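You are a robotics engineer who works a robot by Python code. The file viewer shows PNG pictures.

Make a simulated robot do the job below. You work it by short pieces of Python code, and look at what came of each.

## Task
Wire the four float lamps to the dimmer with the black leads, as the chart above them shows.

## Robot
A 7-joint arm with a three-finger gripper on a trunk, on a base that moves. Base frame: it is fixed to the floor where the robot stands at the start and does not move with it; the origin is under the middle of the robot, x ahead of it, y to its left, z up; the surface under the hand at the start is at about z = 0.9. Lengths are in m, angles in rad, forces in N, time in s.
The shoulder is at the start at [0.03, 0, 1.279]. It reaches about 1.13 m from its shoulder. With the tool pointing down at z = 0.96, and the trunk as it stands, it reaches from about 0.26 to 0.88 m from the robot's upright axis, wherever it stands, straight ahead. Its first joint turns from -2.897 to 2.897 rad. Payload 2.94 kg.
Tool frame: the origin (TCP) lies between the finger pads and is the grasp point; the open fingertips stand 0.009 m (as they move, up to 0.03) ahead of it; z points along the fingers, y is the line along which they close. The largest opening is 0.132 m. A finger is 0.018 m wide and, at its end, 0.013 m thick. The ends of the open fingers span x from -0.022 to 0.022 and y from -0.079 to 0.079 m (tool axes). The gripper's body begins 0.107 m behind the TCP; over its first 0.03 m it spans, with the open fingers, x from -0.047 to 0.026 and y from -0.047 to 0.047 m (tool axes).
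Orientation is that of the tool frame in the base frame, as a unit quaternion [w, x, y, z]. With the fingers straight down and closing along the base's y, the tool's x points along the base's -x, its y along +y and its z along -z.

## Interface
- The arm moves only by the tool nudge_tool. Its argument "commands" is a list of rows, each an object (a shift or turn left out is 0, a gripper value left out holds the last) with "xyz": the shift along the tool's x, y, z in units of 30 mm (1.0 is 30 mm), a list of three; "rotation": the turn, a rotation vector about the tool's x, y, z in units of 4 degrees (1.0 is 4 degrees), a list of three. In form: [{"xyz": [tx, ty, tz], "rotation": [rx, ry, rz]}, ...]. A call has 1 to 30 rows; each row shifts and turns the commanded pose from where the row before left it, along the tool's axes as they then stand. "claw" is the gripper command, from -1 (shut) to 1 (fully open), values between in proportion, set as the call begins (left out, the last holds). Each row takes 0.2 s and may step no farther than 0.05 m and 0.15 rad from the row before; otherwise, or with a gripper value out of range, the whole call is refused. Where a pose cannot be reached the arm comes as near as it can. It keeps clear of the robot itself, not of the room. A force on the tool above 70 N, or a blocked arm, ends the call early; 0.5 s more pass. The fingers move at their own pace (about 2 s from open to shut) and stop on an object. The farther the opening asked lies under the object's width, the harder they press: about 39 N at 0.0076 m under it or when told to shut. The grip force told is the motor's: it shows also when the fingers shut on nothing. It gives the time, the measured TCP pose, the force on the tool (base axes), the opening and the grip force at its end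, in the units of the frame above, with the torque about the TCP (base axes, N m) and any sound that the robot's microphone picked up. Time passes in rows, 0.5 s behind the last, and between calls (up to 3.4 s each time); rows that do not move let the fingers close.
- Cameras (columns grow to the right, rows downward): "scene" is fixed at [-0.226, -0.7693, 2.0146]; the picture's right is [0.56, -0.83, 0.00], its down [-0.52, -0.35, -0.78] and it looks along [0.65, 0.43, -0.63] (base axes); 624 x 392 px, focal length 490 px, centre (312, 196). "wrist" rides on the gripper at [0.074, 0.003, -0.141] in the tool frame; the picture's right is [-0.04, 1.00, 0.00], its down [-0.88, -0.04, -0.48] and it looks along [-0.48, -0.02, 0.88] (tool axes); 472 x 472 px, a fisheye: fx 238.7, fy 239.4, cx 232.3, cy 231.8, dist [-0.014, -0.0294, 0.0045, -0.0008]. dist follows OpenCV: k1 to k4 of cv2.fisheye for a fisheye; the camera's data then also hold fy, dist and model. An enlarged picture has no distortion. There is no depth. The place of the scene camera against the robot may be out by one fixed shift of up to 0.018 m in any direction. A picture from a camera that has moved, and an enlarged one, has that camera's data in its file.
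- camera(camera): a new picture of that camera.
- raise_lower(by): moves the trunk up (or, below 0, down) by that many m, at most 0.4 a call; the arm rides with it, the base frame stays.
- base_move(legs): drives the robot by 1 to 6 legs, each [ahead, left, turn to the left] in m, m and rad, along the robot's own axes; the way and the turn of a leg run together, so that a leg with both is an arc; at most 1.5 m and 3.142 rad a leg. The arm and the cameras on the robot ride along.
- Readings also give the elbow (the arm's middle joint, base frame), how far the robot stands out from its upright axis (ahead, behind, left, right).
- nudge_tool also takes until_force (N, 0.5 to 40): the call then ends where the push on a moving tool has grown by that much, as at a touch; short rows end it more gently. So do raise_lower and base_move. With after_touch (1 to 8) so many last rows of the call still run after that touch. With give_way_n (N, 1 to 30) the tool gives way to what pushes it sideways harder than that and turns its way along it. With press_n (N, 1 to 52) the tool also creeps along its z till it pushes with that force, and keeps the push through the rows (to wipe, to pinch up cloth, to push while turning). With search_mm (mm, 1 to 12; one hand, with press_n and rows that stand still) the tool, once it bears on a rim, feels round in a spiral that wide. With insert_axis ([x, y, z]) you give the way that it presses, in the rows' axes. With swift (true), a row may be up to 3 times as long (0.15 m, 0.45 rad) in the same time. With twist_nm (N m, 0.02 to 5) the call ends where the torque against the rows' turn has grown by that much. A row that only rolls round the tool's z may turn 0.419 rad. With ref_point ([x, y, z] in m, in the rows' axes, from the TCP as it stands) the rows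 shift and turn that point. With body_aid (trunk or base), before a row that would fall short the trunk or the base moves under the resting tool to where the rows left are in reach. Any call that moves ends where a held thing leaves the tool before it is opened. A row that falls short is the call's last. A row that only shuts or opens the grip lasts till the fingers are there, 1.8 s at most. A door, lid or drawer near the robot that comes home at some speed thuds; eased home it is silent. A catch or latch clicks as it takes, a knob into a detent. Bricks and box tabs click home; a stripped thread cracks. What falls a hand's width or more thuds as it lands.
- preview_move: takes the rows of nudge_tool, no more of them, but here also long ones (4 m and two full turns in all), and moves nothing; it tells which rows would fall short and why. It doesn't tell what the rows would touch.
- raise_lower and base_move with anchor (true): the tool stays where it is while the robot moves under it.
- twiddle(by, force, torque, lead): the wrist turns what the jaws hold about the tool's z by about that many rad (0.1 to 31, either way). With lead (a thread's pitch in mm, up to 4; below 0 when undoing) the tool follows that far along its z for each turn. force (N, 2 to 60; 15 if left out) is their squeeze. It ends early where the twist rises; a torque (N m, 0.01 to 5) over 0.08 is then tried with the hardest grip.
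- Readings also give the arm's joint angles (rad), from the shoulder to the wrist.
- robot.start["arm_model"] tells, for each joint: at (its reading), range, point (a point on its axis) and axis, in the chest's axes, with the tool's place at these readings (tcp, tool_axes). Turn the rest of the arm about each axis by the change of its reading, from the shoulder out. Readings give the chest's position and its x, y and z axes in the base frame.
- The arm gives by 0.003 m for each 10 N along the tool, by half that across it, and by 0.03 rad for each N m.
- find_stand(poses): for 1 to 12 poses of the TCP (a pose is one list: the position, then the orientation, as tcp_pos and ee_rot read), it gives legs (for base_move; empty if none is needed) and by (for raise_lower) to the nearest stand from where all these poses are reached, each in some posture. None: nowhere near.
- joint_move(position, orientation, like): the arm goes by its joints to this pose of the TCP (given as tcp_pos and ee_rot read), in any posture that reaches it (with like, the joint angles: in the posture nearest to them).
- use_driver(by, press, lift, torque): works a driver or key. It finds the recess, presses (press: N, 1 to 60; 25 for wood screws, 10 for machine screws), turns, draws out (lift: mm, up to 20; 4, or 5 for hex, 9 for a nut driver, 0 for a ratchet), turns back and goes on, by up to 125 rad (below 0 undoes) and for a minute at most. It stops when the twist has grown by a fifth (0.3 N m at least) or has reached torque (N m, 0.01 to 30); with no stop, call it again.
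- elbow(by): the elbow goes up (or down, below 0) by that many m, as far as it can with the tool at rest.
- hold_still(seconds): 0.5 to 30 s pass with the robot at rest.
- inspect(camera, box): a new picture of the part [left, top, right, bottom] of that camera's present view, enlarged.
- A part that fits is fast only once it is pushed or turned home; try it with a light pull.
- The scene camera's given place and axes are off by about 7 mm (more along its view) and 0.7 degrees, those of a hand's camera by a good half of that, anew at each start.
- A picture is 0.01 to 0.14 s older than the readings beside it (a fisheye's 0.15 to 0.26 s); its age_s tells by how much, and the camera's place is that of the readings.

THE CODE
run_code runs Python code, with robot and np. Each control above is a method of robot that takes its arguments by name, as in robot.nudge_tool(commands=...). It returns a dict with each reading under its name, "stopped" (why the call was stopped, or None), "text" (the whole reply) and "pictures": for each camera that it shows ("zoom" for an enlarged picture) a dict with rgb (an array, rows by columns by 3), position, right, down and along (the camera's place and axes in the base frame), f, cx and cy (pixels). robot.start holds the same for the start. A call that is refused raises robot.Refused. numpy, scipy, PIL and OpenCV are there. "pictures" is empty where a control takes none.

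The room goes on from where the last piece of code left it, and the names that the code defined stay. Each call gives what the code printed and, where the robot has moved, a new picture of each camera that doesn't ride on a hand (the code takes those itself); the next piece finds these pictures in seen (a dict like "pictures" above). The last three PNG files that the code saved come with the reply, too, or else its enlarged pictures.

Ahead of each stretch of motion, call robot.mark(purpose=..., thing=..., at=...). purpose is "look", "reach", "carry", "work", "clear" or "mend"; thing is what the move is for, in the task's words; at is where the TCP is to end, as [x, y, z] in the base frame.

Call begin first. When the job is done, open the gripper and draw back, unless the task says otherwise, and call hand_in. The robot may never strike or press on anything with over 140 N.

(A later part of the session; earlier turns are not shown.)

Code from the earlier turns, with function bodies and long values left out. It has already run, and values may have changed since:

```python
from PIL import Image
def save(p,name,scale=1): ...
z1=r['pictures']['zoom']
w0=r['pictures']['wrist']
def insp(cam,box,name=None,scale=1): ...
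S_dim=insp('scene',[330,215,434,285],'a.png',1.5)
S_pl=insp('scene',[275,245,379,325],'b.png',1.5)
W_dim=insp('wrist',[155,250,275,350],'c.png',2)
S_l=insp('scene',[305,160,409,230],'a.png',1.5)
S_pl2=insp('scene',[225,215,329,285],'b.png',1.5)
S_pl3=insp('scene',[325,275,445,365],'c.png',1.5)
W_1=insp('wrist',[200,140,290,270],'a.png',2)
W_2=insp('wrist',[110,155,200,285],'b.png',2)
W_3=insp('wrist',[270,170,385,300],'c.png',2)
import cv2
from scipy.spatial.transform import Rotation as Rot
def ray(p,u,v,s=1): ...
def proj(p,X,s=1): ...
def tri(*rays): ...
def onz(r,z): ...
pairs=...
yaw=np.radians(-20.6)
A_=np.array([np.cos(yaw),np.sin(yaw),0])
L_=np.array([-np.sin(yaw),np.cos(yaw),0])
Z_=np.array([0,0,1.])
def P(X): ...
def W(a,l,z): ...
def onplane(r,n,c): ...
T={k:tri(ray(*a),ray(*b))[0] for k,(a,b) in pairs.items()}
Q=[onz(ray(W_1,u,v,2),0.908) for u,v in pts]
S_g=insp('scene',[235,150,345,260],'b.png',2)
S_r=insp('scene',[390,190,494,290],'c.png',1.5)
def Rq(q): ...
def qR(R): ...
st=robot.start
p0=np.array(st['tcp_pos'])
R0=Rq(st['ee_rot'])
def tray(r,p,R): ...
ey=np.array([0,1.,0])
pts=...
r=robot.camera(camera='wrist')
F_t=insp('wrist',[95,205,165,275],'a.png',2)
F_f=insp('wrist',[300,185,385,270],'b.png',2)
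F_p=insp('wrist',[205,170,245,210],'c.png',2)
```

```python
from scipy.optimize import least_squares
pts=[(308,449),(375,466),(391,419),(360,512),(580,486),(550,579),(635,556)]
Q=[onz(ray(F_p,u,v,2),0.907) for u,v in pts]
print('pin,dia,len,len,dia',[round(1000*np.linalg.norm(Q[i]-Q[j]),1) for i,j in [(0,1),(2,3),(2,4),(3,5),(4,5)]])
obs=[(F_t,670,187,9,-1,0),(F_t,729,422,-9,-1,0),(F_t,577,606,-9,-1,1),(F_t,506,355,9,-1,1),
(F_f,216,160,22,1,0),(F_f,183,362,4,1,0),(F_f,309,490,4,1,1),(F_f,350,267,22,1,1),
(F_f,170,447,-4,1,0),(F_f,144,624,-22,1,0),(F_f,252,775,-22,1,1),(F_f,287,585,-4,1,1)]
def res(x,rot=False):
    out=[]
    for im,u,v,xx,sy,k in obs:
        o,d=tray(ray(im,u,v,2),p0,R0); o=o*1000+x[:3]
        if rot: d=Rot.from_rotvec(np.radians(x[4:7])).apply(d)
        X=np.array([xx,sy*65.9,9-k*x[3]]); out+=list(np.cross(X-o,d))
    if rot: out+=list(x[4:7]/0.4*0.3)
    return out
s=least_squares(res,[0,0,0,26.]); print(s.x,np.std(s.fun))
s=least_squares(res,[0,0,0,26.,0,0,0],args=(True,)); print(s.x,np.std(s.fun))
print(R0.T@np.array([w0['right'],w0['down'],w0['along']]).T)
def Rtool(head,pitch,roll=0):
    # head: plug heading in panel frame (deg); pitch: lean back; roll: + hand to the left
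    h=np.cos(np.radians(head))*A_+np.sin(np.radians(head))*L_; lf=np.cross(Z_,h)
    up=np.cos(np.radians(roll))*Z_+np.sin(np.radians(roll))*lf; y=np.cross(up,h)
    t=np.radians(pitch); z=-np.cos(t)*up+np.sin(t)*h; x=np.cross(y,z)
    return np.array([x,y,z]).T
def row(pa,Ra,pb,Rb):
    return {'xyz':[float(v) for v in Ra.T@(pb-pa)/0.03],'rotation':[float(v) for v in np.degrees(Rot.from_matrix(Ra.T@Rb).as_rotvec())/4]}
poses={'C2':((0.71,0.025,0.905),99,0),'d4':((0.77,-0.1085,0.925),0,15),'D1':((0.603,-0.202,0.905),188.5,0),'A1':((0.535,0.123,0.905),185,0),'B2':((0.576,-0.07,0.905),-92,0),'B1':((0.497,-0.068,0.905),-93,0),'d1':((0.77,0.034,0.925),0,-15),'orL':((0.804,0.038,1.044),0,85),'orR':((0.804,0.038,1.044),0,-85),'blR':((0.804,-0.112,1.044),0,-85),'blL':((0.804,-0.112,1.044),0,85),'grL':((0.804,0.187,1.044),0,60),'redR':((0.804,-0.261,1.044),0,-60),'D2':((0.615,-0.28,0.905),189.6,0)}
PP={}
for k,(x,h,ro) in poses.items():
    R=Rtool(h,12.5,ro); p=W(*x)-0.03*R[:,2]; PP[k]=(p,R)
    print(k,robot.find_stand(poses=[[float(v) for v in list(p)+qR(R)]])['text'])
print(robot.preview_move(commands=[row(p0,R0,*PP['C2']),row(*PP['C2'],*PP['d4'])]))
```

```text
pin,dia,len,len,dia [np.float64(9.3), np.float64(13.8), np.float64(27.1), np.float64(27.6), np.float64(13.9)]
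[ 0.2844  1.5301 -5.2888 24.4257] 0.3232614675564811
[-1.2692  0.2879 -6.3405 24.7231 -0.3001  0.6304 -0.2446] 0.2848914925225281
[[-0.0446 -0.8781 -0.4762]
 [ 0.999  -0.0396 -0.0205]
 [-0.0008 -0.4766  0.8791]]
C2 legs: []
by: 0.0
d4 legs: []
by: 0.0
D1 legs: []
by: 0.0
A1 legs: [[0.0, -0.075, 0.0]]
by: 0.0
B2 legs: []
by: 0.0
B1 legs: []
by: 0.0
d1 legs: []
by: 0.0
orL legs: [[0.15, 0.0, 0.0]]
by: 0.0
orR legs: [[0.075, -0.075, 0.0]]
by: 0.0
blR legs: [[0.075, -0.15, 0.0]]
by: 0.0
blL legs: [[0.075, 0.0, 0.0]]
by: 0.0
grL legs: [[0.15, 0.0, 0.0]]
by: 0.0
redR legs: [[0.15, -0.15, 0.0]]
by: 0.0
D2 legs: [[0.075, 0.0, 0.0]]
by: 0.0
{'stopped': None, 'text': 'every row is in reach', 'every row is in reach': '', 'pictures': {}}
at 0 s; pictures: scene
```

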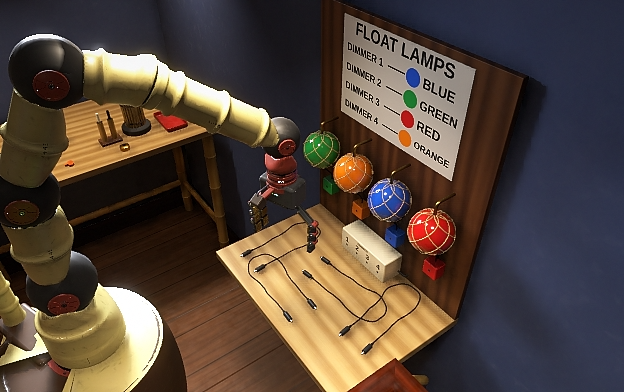

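```python
am=st['arm_model']; Q0=np.array(am['at']); RNG=np.array(am['range']); PT=np.array(am['point']); AX=np.array(am['axis']); AX/=np.linalg.norm(AX,axis=1)[:,None]
TA=np.array(am['tool_axes']).T
def fk(q,cp,cR):
    R=np.eye(3); t=np.zeros(3); J=[]
    for i in range(7):
        J.append(cp+cR@(R@PT[i]+t))
        Ri=Rot.from_rotvec(AX[i]*(q[i]-Q0[i])).as_matrix(); ti=PT[i]-Ri@PT[i]
        t=R@ti+t; R=R@Ri
    return cp+cR@(R@np.array(am['tcp'])+t),cR@R@TA,np.array(J)
cp0=np.array(st['chest position']); cR0=np.array(st['chest axes']).T
print(fk(np.array(st['joint angles']),cp0,cR0)[:2])
def ik(p,R,q0,cp,cR):
    def f(q):
        a,B,_=fk(q,cp,cR); return np.r_[a-p,0.3*Rot.from_matrix(B.T@R).as_rotvec(),1e-4*(q-q0)]
    s=least_squares(f,np.clip(q0,RNG[:,0]+.021,RNG[:,1]-.021),bounds=(RNG[:,0]+.02,RNG[:,1]-.02),max_nfev=60)
    return s.x,np.linalg.norm(s.fun[:6])
def seed(p,R,cp):
    w=p-0.268*R[:,2]-cp; az=np.arctan2(w[1],w[0]); h=np.arctan2(-R[1,0],-R[0,0]); d=(az-h+np.pi)%(2*np.pi)-np.pi
    return np.array([-az,0.5,0.4,1.2,0,1.0,d])
for (ba,bl,dz) in [(0.11,0,0),(0.11,-0.05,0)]:
    cp=cp0+W(ba,bl,dz); print(ba,bl,dz)
    for k,(p,R) in PP.items():
        q,e=ik(p,R,seed(p,R,cp),cp,cR0); print('  ',k,np.round(q,2),round(e,4))
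insp('wrist',[0,0,200,200],'a.png',2)
insp('scene',[300,300,480,392],'b.png',1.5)
print([P(onz(ray(w0,u,v,2),0)) for u,v in [(305,200),(330,90),(383,0)]])
print([P(onz(ray(w0,u,v,2),0.98)) for u,v in [(160,345),(180,200),(255,5)]])
print([P(onz(ray(w0,u,v,2),0.02)) for u,v in [(450,100),(570,198),(655,130)]])
```

```text
(array([ 0.4247, -0.2554,  1.2301]), array([[-1.    ,  0.001 ,  0.0021],
       [ 0.001 ,  1.    ,  0.0006],
       [-0.0021,  0.0006, -1.    ]]))
0.11 0 0
   C2 [ 0.44  0.55  0.57  1.48  0.37  0.62 -2.12] 0.0
   d4 [ 0.44  0.36  0.86  1.32 -0.62  0.42  0.44] 0.0
   D1 [ 0.73  0.51  0.6   1.52 -0.17  0.7   2.76] 0.0
   A1 [ 0.1  -0.21  1.64  1.02  0.03  0.9  -2.98] 0.0048
   B2 [ 0.39  0.23  0.82  1.76 -0.6   0.4   2.13] 0.0
   B1 [ 0.4  -0.09  1.15  1.77 -0.62  0.38  2.17] 0.0
   d1 [ 0.45  0.39  0.82  1.36  0.65  0.46 -0.63] 0.0
   orL [-0.13  0.97  0.51  1.06 -1.3   1.65  1.01] 0.0
   orR [ 0.77  0.91  0.55  1.13  1.36  1.6  -1.05] 0.0
   blR [ 0.96  1.13  0.33  0.97  1.22  1.75 -0.93] 0.0
   blL [ 0.09  0.8   0.7   1.13 -1.48  1.52  1.08] 0.0
   grL [-0.26  0.92  0.39  1.   -0.96  1.48  0.93] 0.0
   redR [ 1.08  1.1   0.3   0.74  0.9   1.64 -0.84] 0.0
   D2 [ 0.84  0.58  0.59  1.39 -0.19  0.77  2.64] 0.0
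0.11 -0.05 0
   C2 [ 0.36  0.55  0.57  1.49  0.39  0.6  -2.05] 0.0
   d4 [ 0.35  0.37  0.83  1.35 -0.64  0.44  0.55] 0.0
   D1 [ 0.64  0.46  0.65  1.54 -0.14  0.69  2.83] 0.0
   A1 [ 0.01  0.34  0.74  1.66  0.1   0.61 -2.96] 0.0
   B2 [ 0.28  0.23  0.82  1.75 -0.56  0.42  2.21] 0.0
   B1 [ 0.26 -0.06  1.11  1.79 -0.59  0.4   2.28] 0.0
   d1 [ 0.36  0.37  0.84  1.35  0.64  0.44 -0.54] 0.0
   orL [-0.19  1.07  0.38  1.05 -1.25  1.7   0.98] 0.0
   orR [ 0.7   0.89  0.55  1.2   1.42  1.55 -1.09] 0.0
   blR [ 0.9   1.06  0.38  1.06  1.26  1.69 -0.98] 0.0
   blL [ 0.01  0.85  0.64  1.12 -1.42  1.56  1.06] 0.0
   grL [-0.31  1.01  0.34  0.88 -0.92  1.56  0.89] 0.0
   redR [ 1.03  0.99  0.35  0.89  0.92  1.55 -0.89] 0.0
   D2 [ 0.76  0.54  0.6   1.45 -0.17  0.74  2.71] 0.0
[array([ 0.4531, -0.5782,  0.    ]), array([ 0.1004, -0.6156,  0.    ]), array([-0.261, -0.583,  0.   ])]
[array([ 0.5864, -0.3657,  0.98  ]), array([ 0.4451, -0.3688,  0.98  ]), array([ 0.2354, -0.3687,  0.98  ])]
[array([ 0.0655, -0.2679,  0.02  ]), array([0.2357, 0.1334, 0.02  ]), array([-0.0821,  0.2966,  0.02  ])]
at 0 s; pictures: a.png, b.png
```

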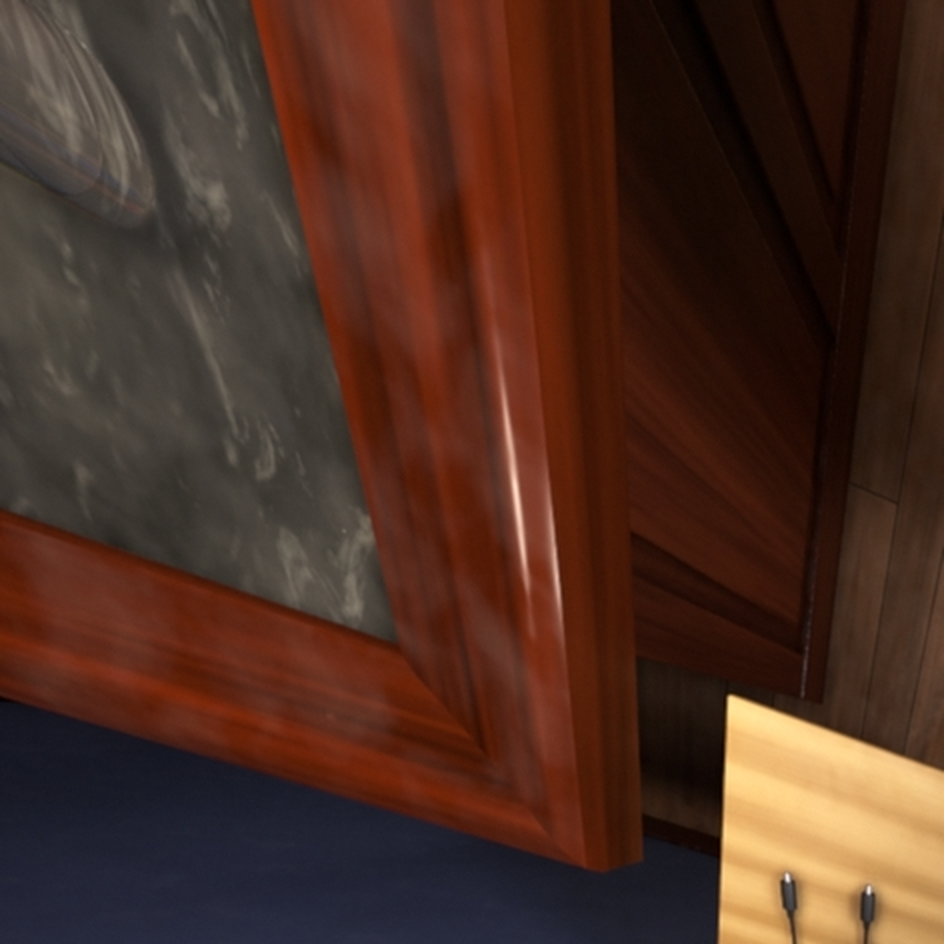

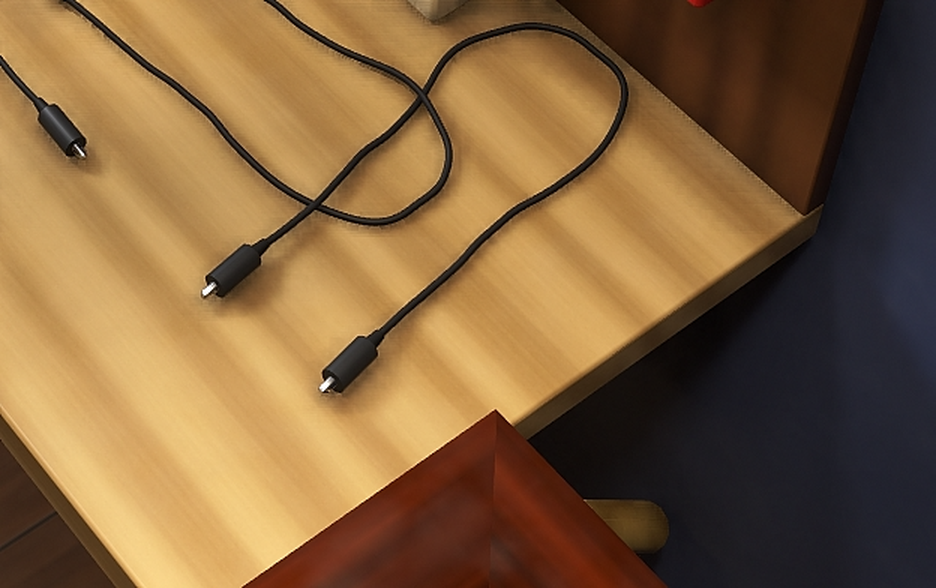

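```python
Wc=insp('wrist',[0,0,200,200]); Sc=insp('scene',[300,300,480,392])
X,e=tri(ray(Wc,605,872,2),ray(Sc,496,410,1.5)); print('counter',P(X),e)
S_h=insp('scene',[225,105,345,255])
# scene shift from the finger pads
ob=[(S_g,389,586,(22,66,9)),(S_g,424,569,(4,66,9)),(S_g,470,517,(-22,66,9))]
for im,u,v,x in ob: print(proj(im,p0+R0@np.array(x)/1000,2),(u,v))
def draw(p,segs,name,s=2,circ=()):
    im=cv2.resize(np.asarray(p['rgb']).astype(np.uint8),None,fx=s,fy=s,interpolation=cv2.INTER_CUBIC)
    im=(255*(im/255.)**0.7).astype(np.uint8)
    for a,b in segs:
        cv2.line(im,tuple(int(round(16*(v-.5))) for v in proj(p,a,s)),tuple(int(round(16*(v-.5))) for v in proj(p,b,s)),(0,255,255),1,cv2.LINE_AA,4)
    for c,rad in circ:
        cv2.circle(im,tuple(int(v) for v in proj(p,c,s)),int(s*p['f']*rad/((c-p['position'])@p['along'])),(0,255,0),1,cv2.LINE_AA)
    Image.fromarray(im).save(name)
def boxsegs(lo,hi,f):
    import itertools
    C=[np.array(c) for c in itertools.product(*zip(lo,hi))]
    return [(f(a),f(b)) for i,a in enumerate(C) for b in C[i+1:] if np.sum(a!=b)==1]
f=lambda x:p0+R0@np.array(x)
segs=boxsegs((-.047,-.047,-.167),(.026,.047,-.107),f)+boxsegs((.004,.066,-.016),(.022,.079,.009),f)+boxsegs((-.009,-.079,-.016),(.009,-.066,.009),f)
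draw(S_h,segs,'a.png',2.5,[(f((0,0,-.268)),.036),(f((0,0,-.22)),.034)])
```

```text
counter [ 0.5955 -0.3811  1.001 ] [np.float64(0.0036242043771708733), np.float64(0.0036242043771710203)]
[385.6336 592.4295] (389, 586)
[419.422  561.8484] (424, 569)
[467.0542 518.7374] (470, 517)
at 0 s; pictures: a.png
```

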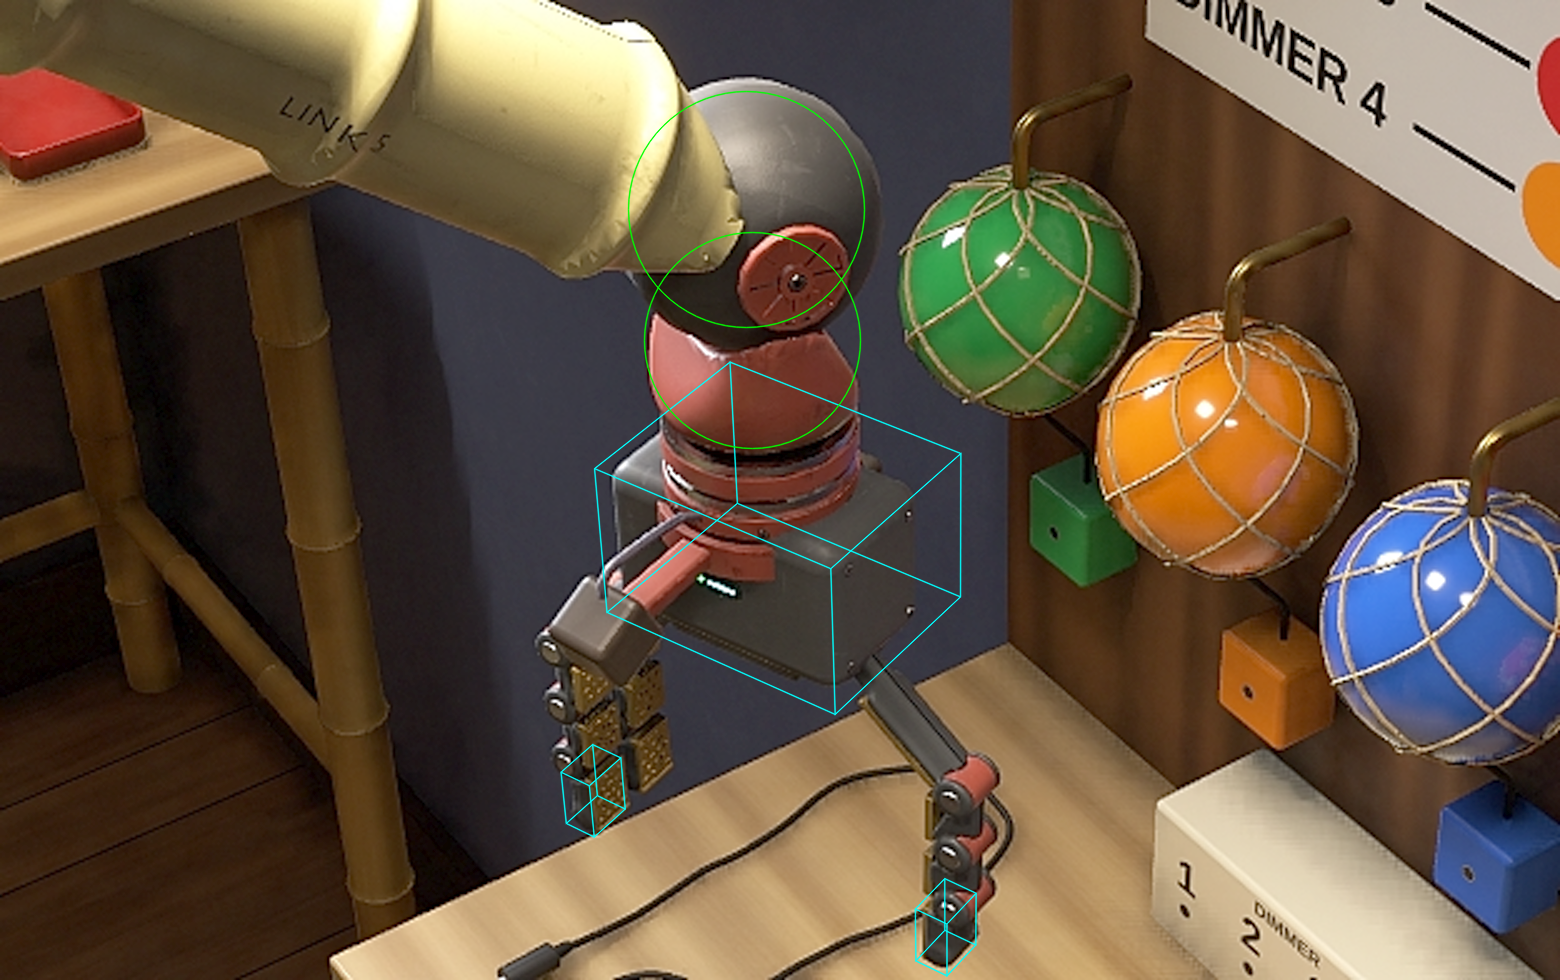

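```python
LOG=[]
def upd(r,show=True):
    global cur,cp_,cR_
    cur=r; cp_=np.array(r['tcp_pos']); cR_=Rq(r['ee_rot']); LOG.append(r)
    if show: print(r['text'])
    return r
d=W(0.10,-0.04,0)
robot.mark(purpose='reach',thing='black leads',at=[float(v) for v in p0+d])
r=upd(robot.base_move(legs=[[float(d[0]),float(d[1]),0]]))
print(r['pictures'].keys())
w1=robot.camera(camera='wrist')['pictures']['wrist']; save(w1,'a.png',2)
print(cR_.T@(w1['position']-cp_)); print(cR_.T@np.array([w1['right'],w1['down'],w1['along']]).T)
def look(cam,X,half,name=None,s=2):
    p=robot.camera(camera=cam)['pictures'][cam]; u,v=proj(p,X); H,Wd=p['rgb'].shape[:2]
    hw=half*Wd/H
    return insp(cam,[int(max(0,u-hw)),int(max(0,v-half)),int(min(Wd,u+hw)),int(min(H,v+half))],name,s)
W1_dim=look('wrist',W(0.79,-0.037,0.93),55,'b.png')
```

```text
t: 1.4
tcp_pos: [0.5027, -0.3246, 1.2287]
ee_rot: [0.002, 0.0, 1.0, -0.001]
ft_force: [-0.3, 1.4, -0.5]
wrist_torque: [0.02, -0.01, -0.01]
gripper_width: 0.1318
grasp_force: 0.1
joint angles: [0.572, 0.005, 0.288, 1.897, 0.002, 0.949, -0.572]
elbow: [0.1981, -0.1312, 1.7033]
trunk travel left (down, up): [-0.343, 0.197]
robot x, y, heading: [0.0786, -0.0772, -0.003]
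stands out: [0.488, 0.293, 0.275, 0.34]
chest position: [0.0803, -0.0709, 1.2783]
chest axes: [[1.0, 0.0001, -0.0013], [-0.0001, 1.0, -0.0009], [0.0013, 0.0009, 1.0]]
dict_keys([])
[ 0.0728  0.0034 -0.1418]
[[-0.0427 -0.8794 -0.474 ]
 [ 0.9991 -0.0375 -0.0203]
 [ 0.0002 -0.4745  0.8802]]
at 1 s; pictures: scene, a.png, b.png
```

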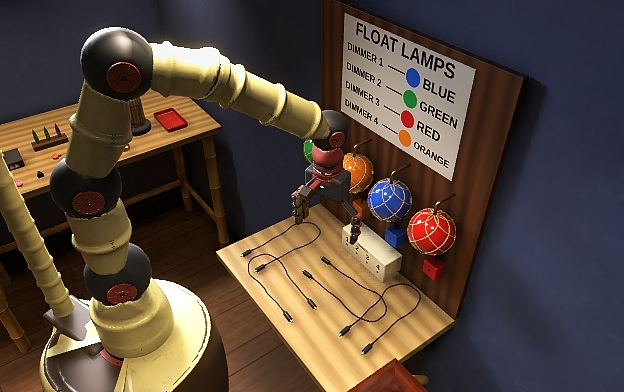

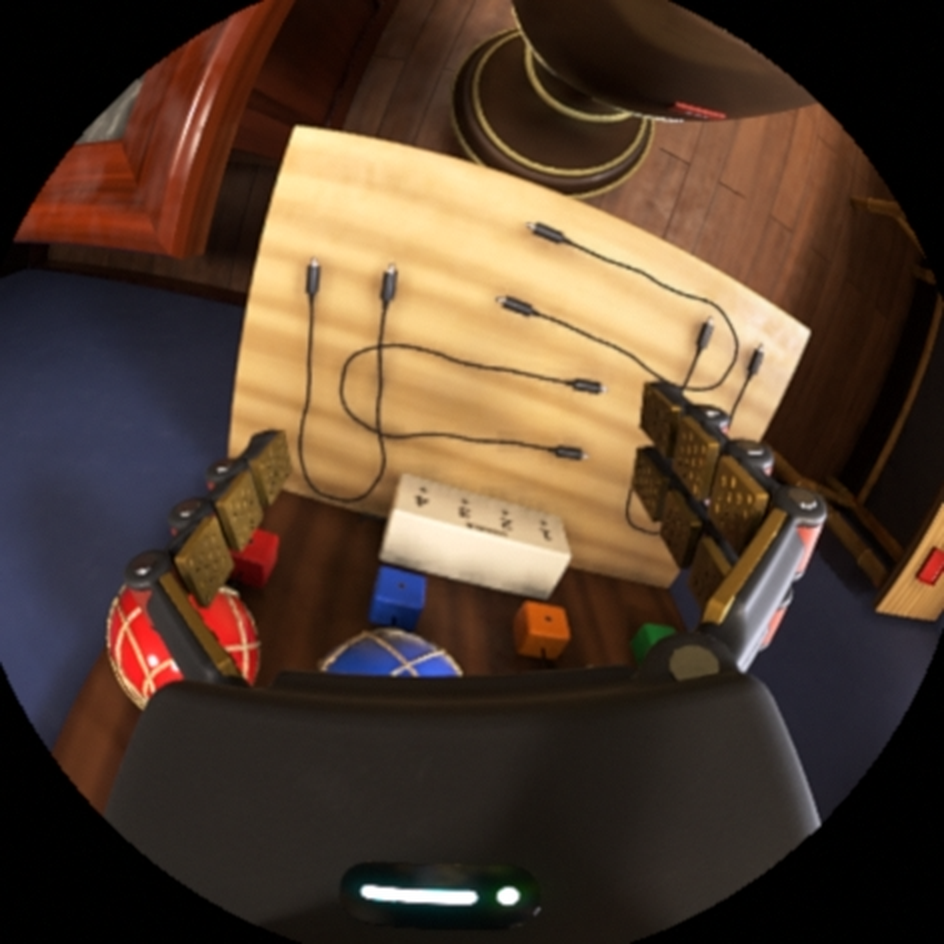

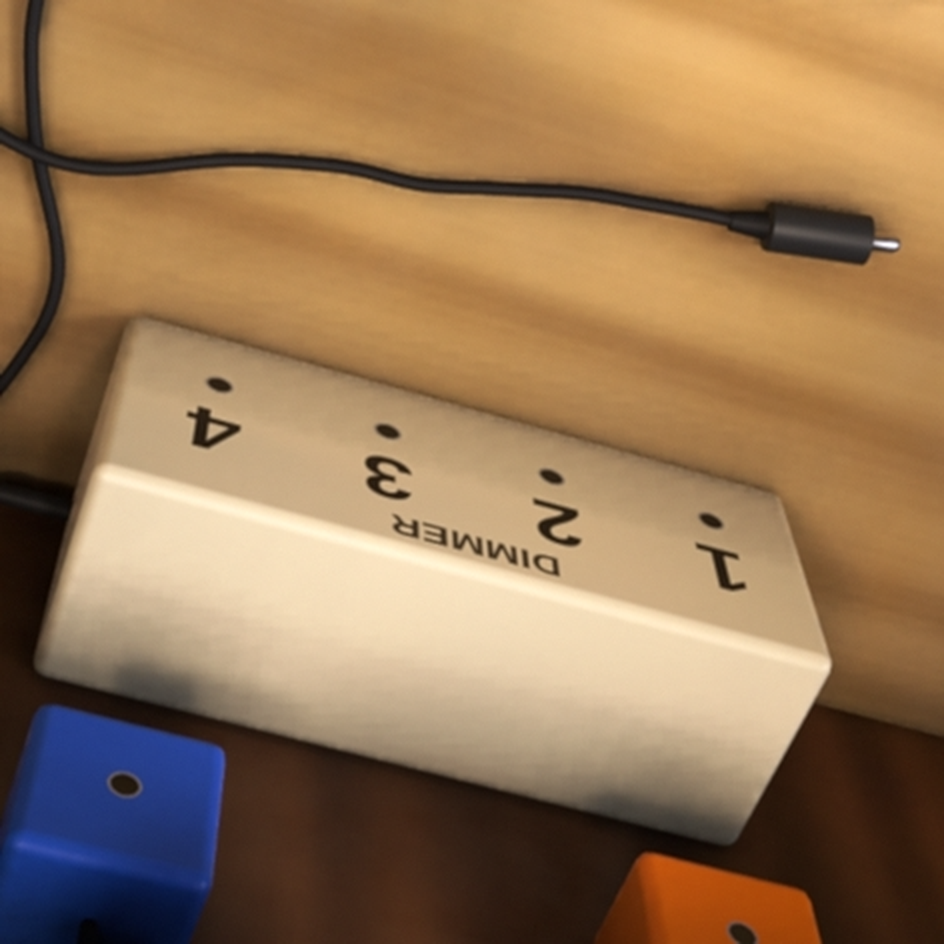

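```python
from scipy.interpolate import PchipInterpolator
TH=11.; ZT=0.029; RP=0.007; ZTAB=0.900
def shoulder_tool(th=TH,zt=None,s=0.0445):
    t=np.radians(th); zt=ZT if zt is None else zt
    return np.array([0.022,0,zt])+s*np.array([-np.cos(t),0,np.sin(t)])+RP*np.array([-np.sin(t),0,-np.cos(t)])
G=shoulder_tool(); print(G)
def pose(w):  # w = a,l,z of the plug's shoulder point, heading, pitch, roll
    R=Rtool(w[3],w[4],w[5]); return W(*w[:3])-R@G,R
def unpose(p,R,w0):
    def f(w):
        a,B=pose(w); return np.r_[a-p,Rot.from_matrix(B.T@R).as_rotvec(),1e-6*(w[3:]-np.array(w0[3:]))]
    return least_squares(f,np.array(w0,float),x_scale=[.01,.01,.01,1,1,1]).x
def path(ws,vmax=0.04,wmax=0.135):
    ws=np.array(ws,float); ps=[pose(w) for w in ws]
    dist=lambda a,b:max(np.linalg.norm(a[0]-b[0])/vmax,Rot.from_matrix(a[1].T@b[1]).magnitude()/wmax,1e-6)
    k=np.r_[0,np.cumsum([dist(a,b)**0.7 for a,b in zip(ps,ps[1:])])]
    sp=PchipInterpolator(k,ws); u=np.linspace(0,k[-1],400); D=[pose(w) for w in sp(u)]
    s=np.r_[0,np.cumsum([dist(a,b) for a,b in zip(D,D[1:])])]
    n=2
    while True:
        v=np.array([min(1,(i+.8)/2.2,(n-i-.4)/2.4) for i in range(n)])
        if v.sum()>=s[-1]: break
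        n+=1
    ss=np.cumsum(v)/v.sum()*s[-1]
    return [ps[0]]+[pose(sp(np.interp(x,s,u))) for x in ss]
def rows_of(pl): return [row(*a,*b) for a,b in zip(pl,pl[1:])]
def grid(lo,hi,n): return np.array(np.meshgrid(*[np.linspace(a,b,k) for a,b,k in zip(lo,hi,n)])).reshape(3,-1).T
HP=[('body',grid((-.026,-.047,-.162),(.026,.047,-.108),(4,7,4)),0),('gland',grid((-.04,0,-.15),(-.03,0,-.125),(2,1,3)),.008),('cam',np.array([[.078,.003,-.152]]),.022),('flange',grid((0,0,-.24),(0,0,-.18),(1,1,4)),.034),('wrist',np.array([[0,0,-.268]]),.041),('fing',grid((-.022,-.03,-.11),(.022,.035,-.02),(3,3,5)),0.002)]
BALLS=[(0.803,l,1.197) for l in (0.187,0.038,-0.112,-0.261)]
LAMP={'green':0.187,'orange':0.038,'blue':-0.112,'red':-0.261}
BOXES={k:((0.826,l-.022,1.022),(0.87,l+.022,1.068)) for k,l in LAMP.items()}
BOXES.update(wall=((0.86,-1,0),(1,1,2)),dimmer=((0.791,-.137,.9),(.87,.064,.976)),counter=((-1,-1,0),(.6,-.378,1.005)),table=((.45,-.35,.87),(.87,.27,.9)))
def clear(pl):
    best={}
    for i,(p,R) in enumerate(pl):
        for n,X,rad in HP:
            Y=(p+X@R.T)@np.array([A_,L_,Z_]).T
            ds={'ball':min(np.linalg.norm(Y-b,axis=1).min() for b in BALLS)-.058-rad}
            for k,(lo,hi) in BOXES.items(): ds[k]=np.linalg.norm(np.maximum(0,np.maximum(lo-Y,Y-np.array(hi))),axis=1).min()-rad
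            for k,v in ds.items():
                if k not in best or v<best[k][0]: best[k]=(round(float(v),3),n,i)
    return sorted([(v,k) for k,v in best.items()])[:3]
CORR=np.array([0.0003,0.0015,-0.005]); CROT=np.zeros(3)
CT=np.array([0.074,0.003,-0.141]); CA=Rot.from_matrix(np.array([[-0.0436,-0.8788,-0.4751],[0.999,-0.0385,-0.0204],[-0.0003,-0.4755,0.8797]])).as_matrix()
def toolpose(p):
    R=Rot.from_matrix(np.array([p['right'],p['down'],p['along']]).T@CA.T).as_matrix(); return np.array(p['position'])-R@CT,R
def fix(p):
    t,R=toolpose(p); q=dict(p); q['position']=t+R@(CT+CORR); M=R@Rot.from_rotvec(CROT).as_matrix()@CA
    q['right'],q['down'],q['along']=M.T; return q
print([P(onz(ray(fix(W1_dim),u,v,2),0.907)) for u,v in [(900,245),(870,240),(766,227)]])
print([P(onz(ray(fix(W_dim),u,v,2),0.907)) for u,v in [(826,120),(801,116),(719,107)]])
wcur=unpose(cp_,cR_,[0.6,-.1,1.2,20,0,0]); print(wcur)
wpre=[0.700,0.046,0.937,99,TH,7]
pl=path([wcur,[0.665,0.01,1.0,80,9,9],wpre]); print(len(pl),clear(pl)); print(clear([pose([0.705,0.046,0.907,99,TH,0])]))
print(robot.preview_move(commands=rows_of(pl))['text'])
```

```text
[-0.023   0.      0.0306]
[array([0.7033, 0.0613, 0.907 ]), array([0.7045, 0.0528, 0.907 ]), array([0.7097, 0.0242, 0.907 ])]
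[array([0.7017, 0.0572, 0.907 ]), array([0.7028, 0.0485, 0.907 ]), array([0.7079, 0.0209, 0.907 ])]
[ 0.6064 -0.1189  1.1982 20.5998  0.2292  0.1146]
14 [((0.044, 'body', 13), 'ball'), ((0.056, 'fing', 13), 'dimmer'), ((0.072, 'fing', 13), 'table')]
[((0.012, 'wrist', 0), 'ball'), ((0.045, 'fing', 0), 'dimmer'), ((0.046, 'fing', 0), 'table')]
every row is in reach
at 1 s; pictures: scene
```

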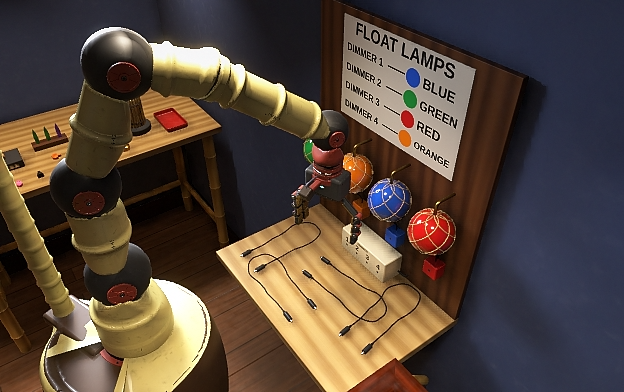

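```python
Wb=insp('wrist',[150,280,250,350],'a.png',2)
Wr=insp('wrist',[45,255,150,365],'b.png',2)
```

```text
at 1 s; pictures: a.png, b.png
```

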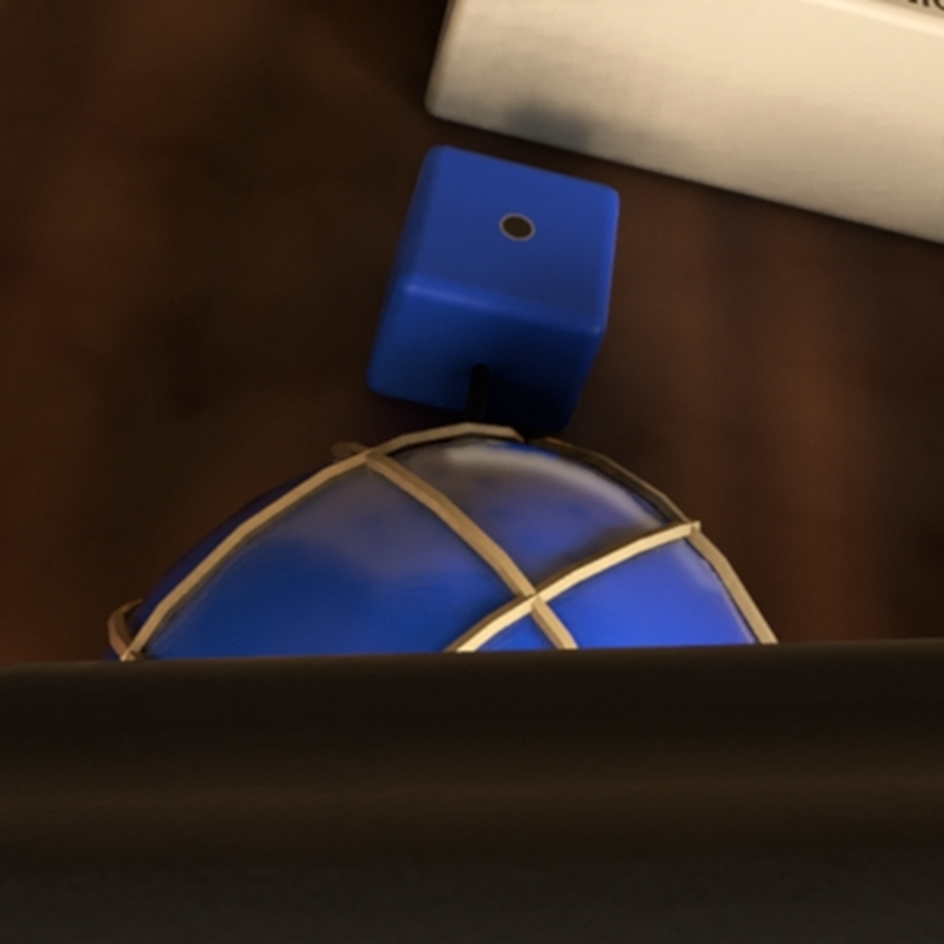

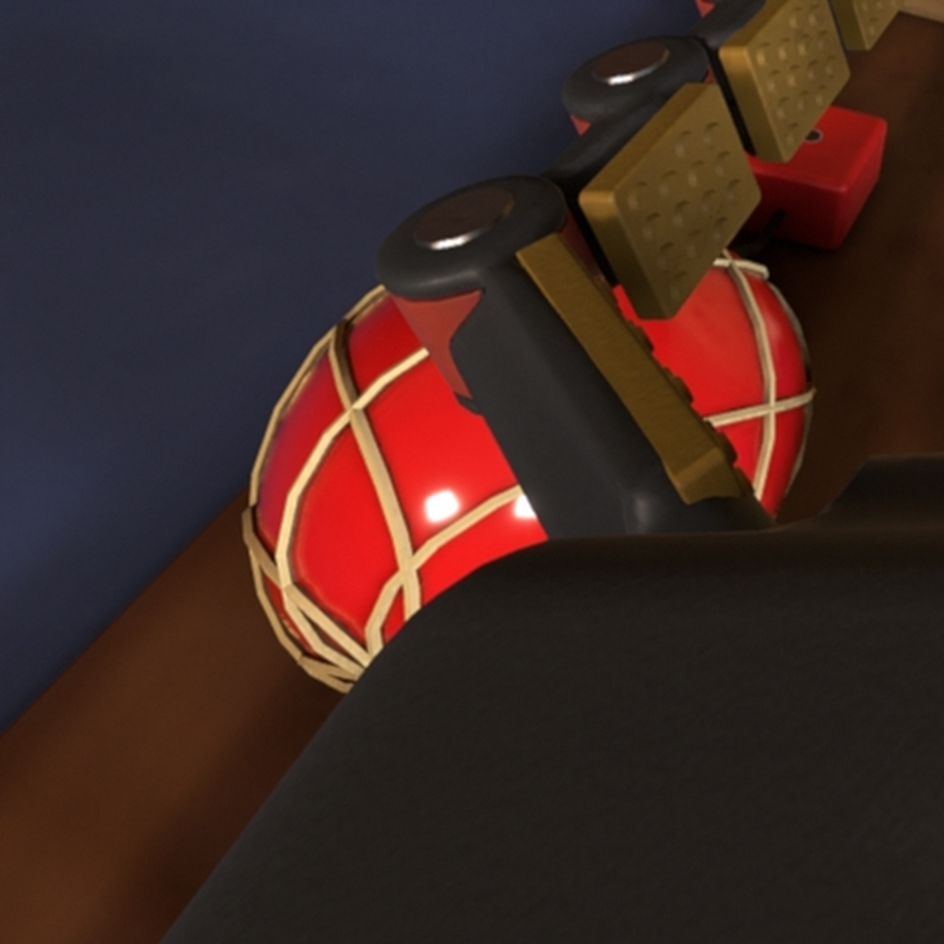

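```python
def ballfit(rs,x0):
    f=lambda x:[np.linalg.norm(np.cross(W(*x[:3])-o,d))-x[3] for o,d in rs]
    s=least_squares(f,x0); return s.x,np.std(s.fun)
rs=[ray(fix(Wb),u,v,2) for u,v in [(110,618),(335,444),(470,423),(600,452),(698,522),(778,640)]]+[ray(S_l,u,v,1.5) for u,v in [(557,340),(637,185),(740,155),(905,255),(927,330),(840,490),(750,523),(575,418)]]
print(ballfit(rs,[.8,-.11,1.2,.057]))
rs=[ray(fix(Wr),u,v,2) for u,v in [(380,286),(262,440),(242,520),(300,665),(768,266),(815,395),(790,495)]]+[ray(S_r,u,v,1.5) for u,v in [(264,250),(328,133),(405,107),(535,180),(551,245),(480,370),(410,383),(277,305)]]
print(ballfit(rs,[.8,-.26,1.2,.057]))
print(P(tri(ray(fix(Wb),517,227,2),ray(S_dim,538.5,199,1.5))[0]),P(tri(ray(fix(Wb),517,227,2),ray(fix(W_dim),170,587,2))[0]),tri(ray(fix(Wb),517,227,2),ray(fix(W_dim),170,587,2))[1])
```

```text
(array([ 0.8055, -0.1079,  1.1965,  0.0576]), np.float64(0.0006409046635238273))
(array([ 0.8034, -0.2598,  1.1997,  0.0579]), np.float64(0.0009050003616031247))
[ 0.8303 -0.1078  1.0434] [ 0.8278 -0.1096  1.0442] [np.float64(0.0019193753153310586), np.float64(0.0019193753153315353)]
at 1 s; pictures: none, as the robot has not moved
```

```python
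def claw(w): return float(2*w/0.132-1)
def mark(purpose,thing,w): robot.mark(purpose=purpose,thing=thing,at=[round(float(v),4) for v in pose(w)[0]])
def go(ws,opening=None,vmax=0.04,wmax=0.135,minclear=0.008,show=True,**kw):
    global wcmd
    pl=path([wcmd]+list(ws),vmax,wmax); c=clear(pl)
    assert c[0][0][0]>=minclear,c
    rows=rows_of(pl); assert len(rows)<=30,len(rows)
    t=robot.preview_move(commands=rows)['text']; assert t.startswith('every row'),t
    if opening is not None: kw['claw']=claw(opening)
    r=upd(robot.nudge_tool(commands=rows,**kw),False); wcmd=np.array(ws[-1],float)
    if show: report(len(rows))
    return r
def report(n=None):
    r=cur; print('rows',n,'t',r['t'],'stopped',r['stopped'],'w',r['gripper_width'],'gf',r['grasp_force'],'F(panel)',np.round(P(np.array(r['ft_force'])),1),'q',r['joint angles'])
    known={'stopped','text','t','tcp_pos','ee_rot','ft_force','wrist_torque','gripper_width','grasp_force','joint angles','elbow','trunk travel left (down, up)','robot x, y, heading','stands out','chest position','chest axes','pictures'}
    ex={k:v for k,v in r.items() if k not in known}
    if ex: print('  ',ex)
    p=robot.camera(camera='wrist')['pictures']['wrist']
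    print('  cmd ',wcmd,'\n  meas',unpose(cp_,cR_,wcmd),'\n  cam ',unpose(*toolpose(p),wcmd))
wcmd=wcur.copy()
wpre=[0.700,0.050,0.937,100,TH,6]
mark('reach','black lead, first plug',[0.704,0.05,0.907,100,TH,0])
r=go([[0.665,0.01,1.0,80,9,9],wpre],opening=0.030); print(r['pictures'].keys())
w2=robot.camera(camera='wrist')['pictures']['wrist']; save(w2,'a.png',2)
Z2=insp('wrist',[192,195,282,285],'b.png',2)
S2=look('scene',cp_,33,'c.png')
```

```text
rows 13 t 5.1 stopped None w 0.0297 gf 0.1 F(panel) [-1.  -0.2 -0.1] q [0.37, 0.435, 0.599, 1.571, 0.443, 0.515, -2.155]
   {"joints allow a turn about the tool's z of": [5.061, -0.873]}
  cmd  [  0.7     0.05    0.937 100.     11.      6.   ] 
  meas [  0.7021   0.0509   0.9376 100.223   11.3036   5.8438] 
  cam  [  0.7012   0.0506   0.9359 100.2658  11.2228   5.7937]
dict_keys([])
at 5 s; pictures: scene, a.png, b.png, c.png
```

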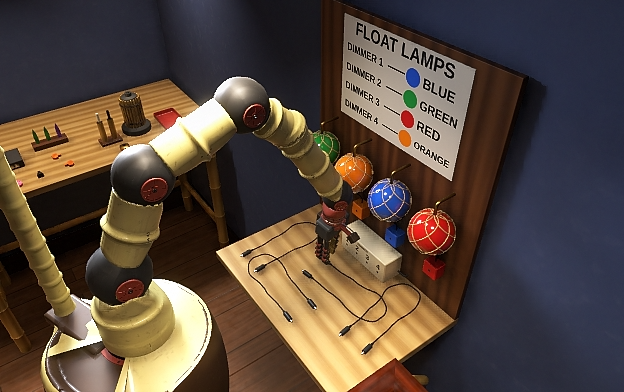

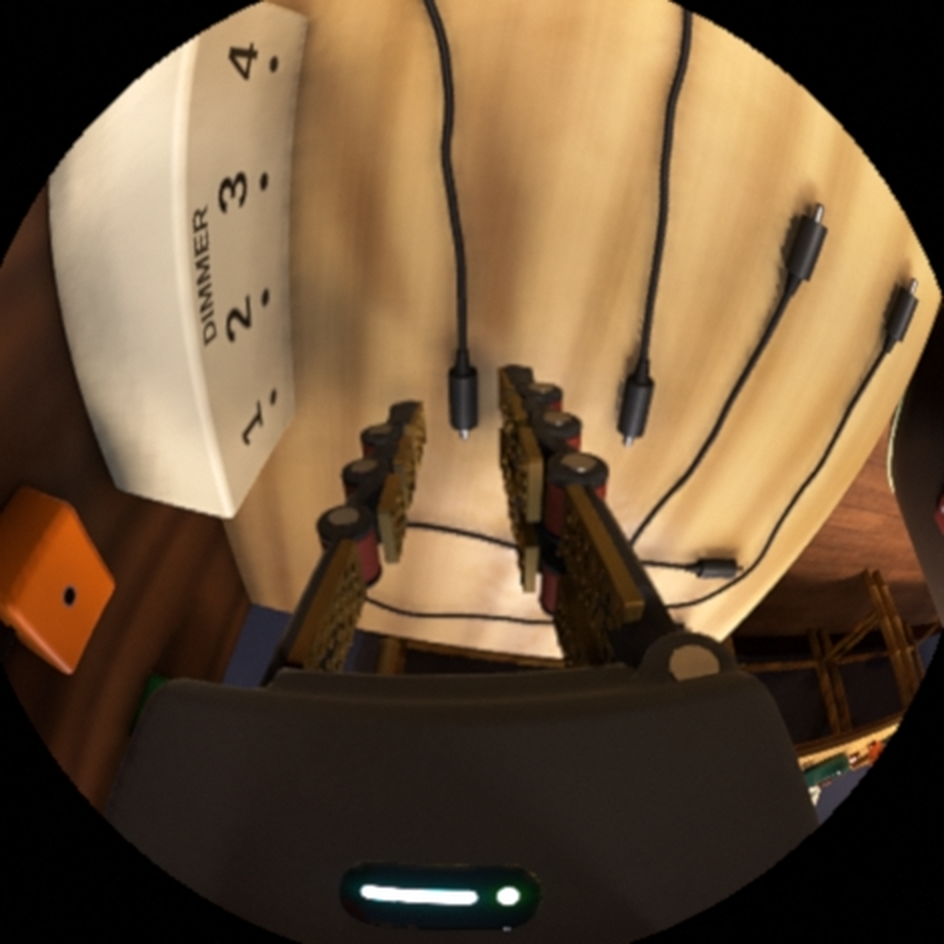

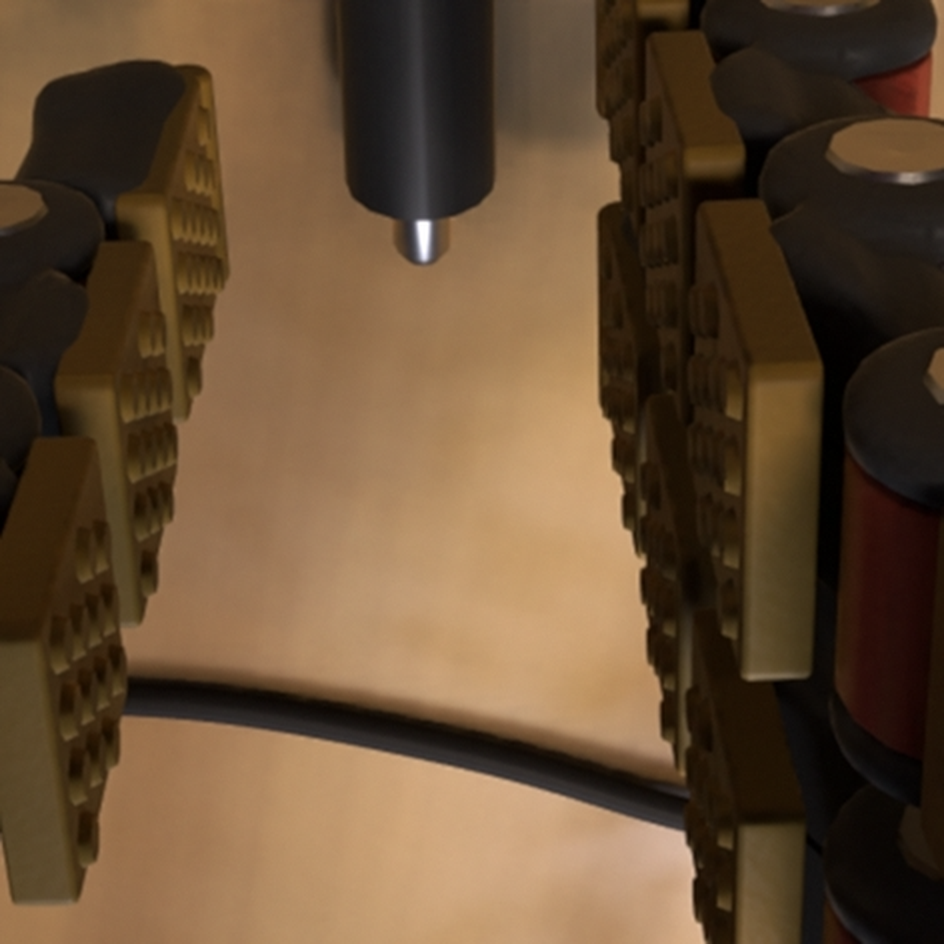

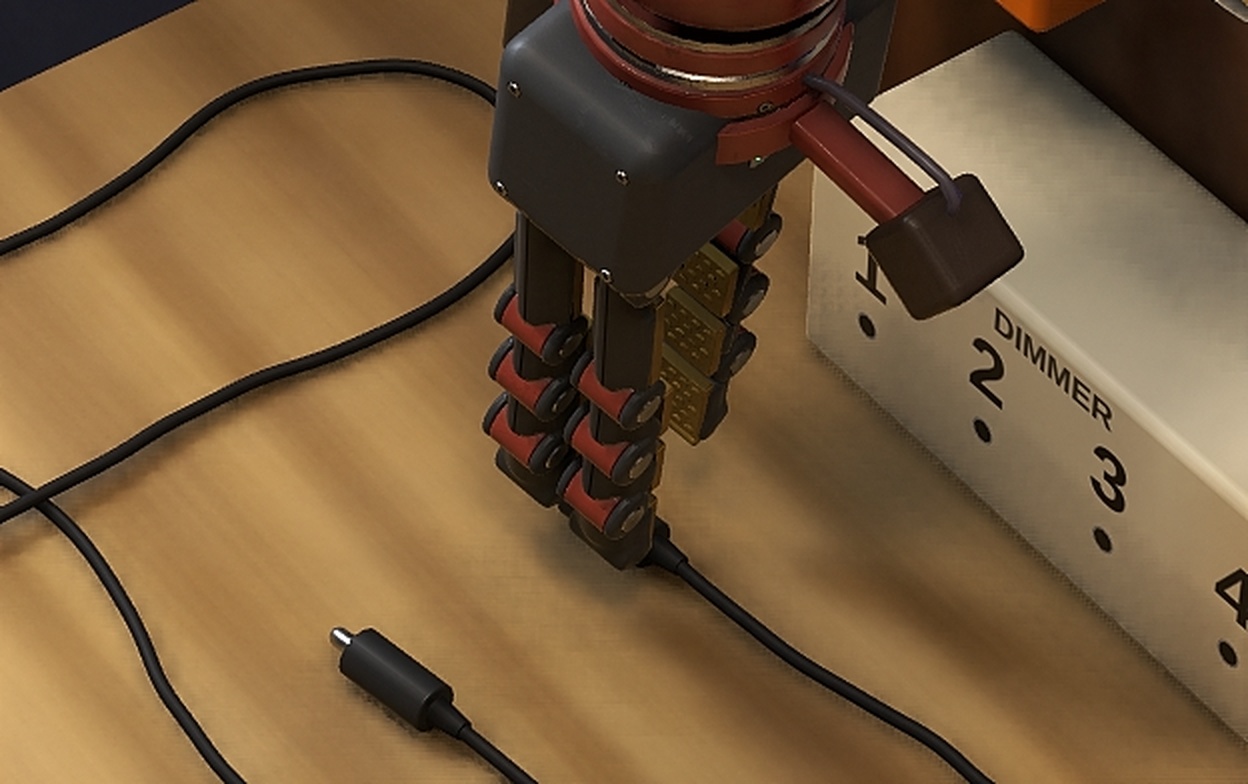

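```python
Z2b=insp('wrist',[195,165,275,245],'a.png',2)
Z2d=insp('wrist',[50,20,230,210],'b.png',2)
Z2o=insp('wrist',[5,265,65,325],'c.png',2)
def blob(p,u,v,s,rad):
    # centre of a dark socket hole near (u,v); returns at scale s
    g=np.asarray(p['rgb']).astype(float).max(axis=2); g=cv2.GaussianBlur(g,(0,0),0.7)
    yy,xx=np.mgrid[:g.shape[0],:g.shape[1]]; d=np.hypot(xx+.5-u/s,yy+.5-v/s); m=d<rad/s
    lo=np.percentile(g[d<rad/s/2],8); hi=np.median(g[(d>0.8*rad/s)&m])
    b=((g<(lo+hi)/2)&m).astype(np.uint8); n,lab,stt,cen=cv2.connectedComponentsWithStats(b)
    i=1+np.argmin([np.hypot(c[0]+.5-u/s,c[1]+.5-v/s)+(1e3 if stt[j+1,4]<4 else 0) for j,c in enumerate(cen[1:])])
    return (cen[i]+.5)*s,stt[i,4]
```

```text
at 5 s; pictures: a.png, b.png, c.png
```

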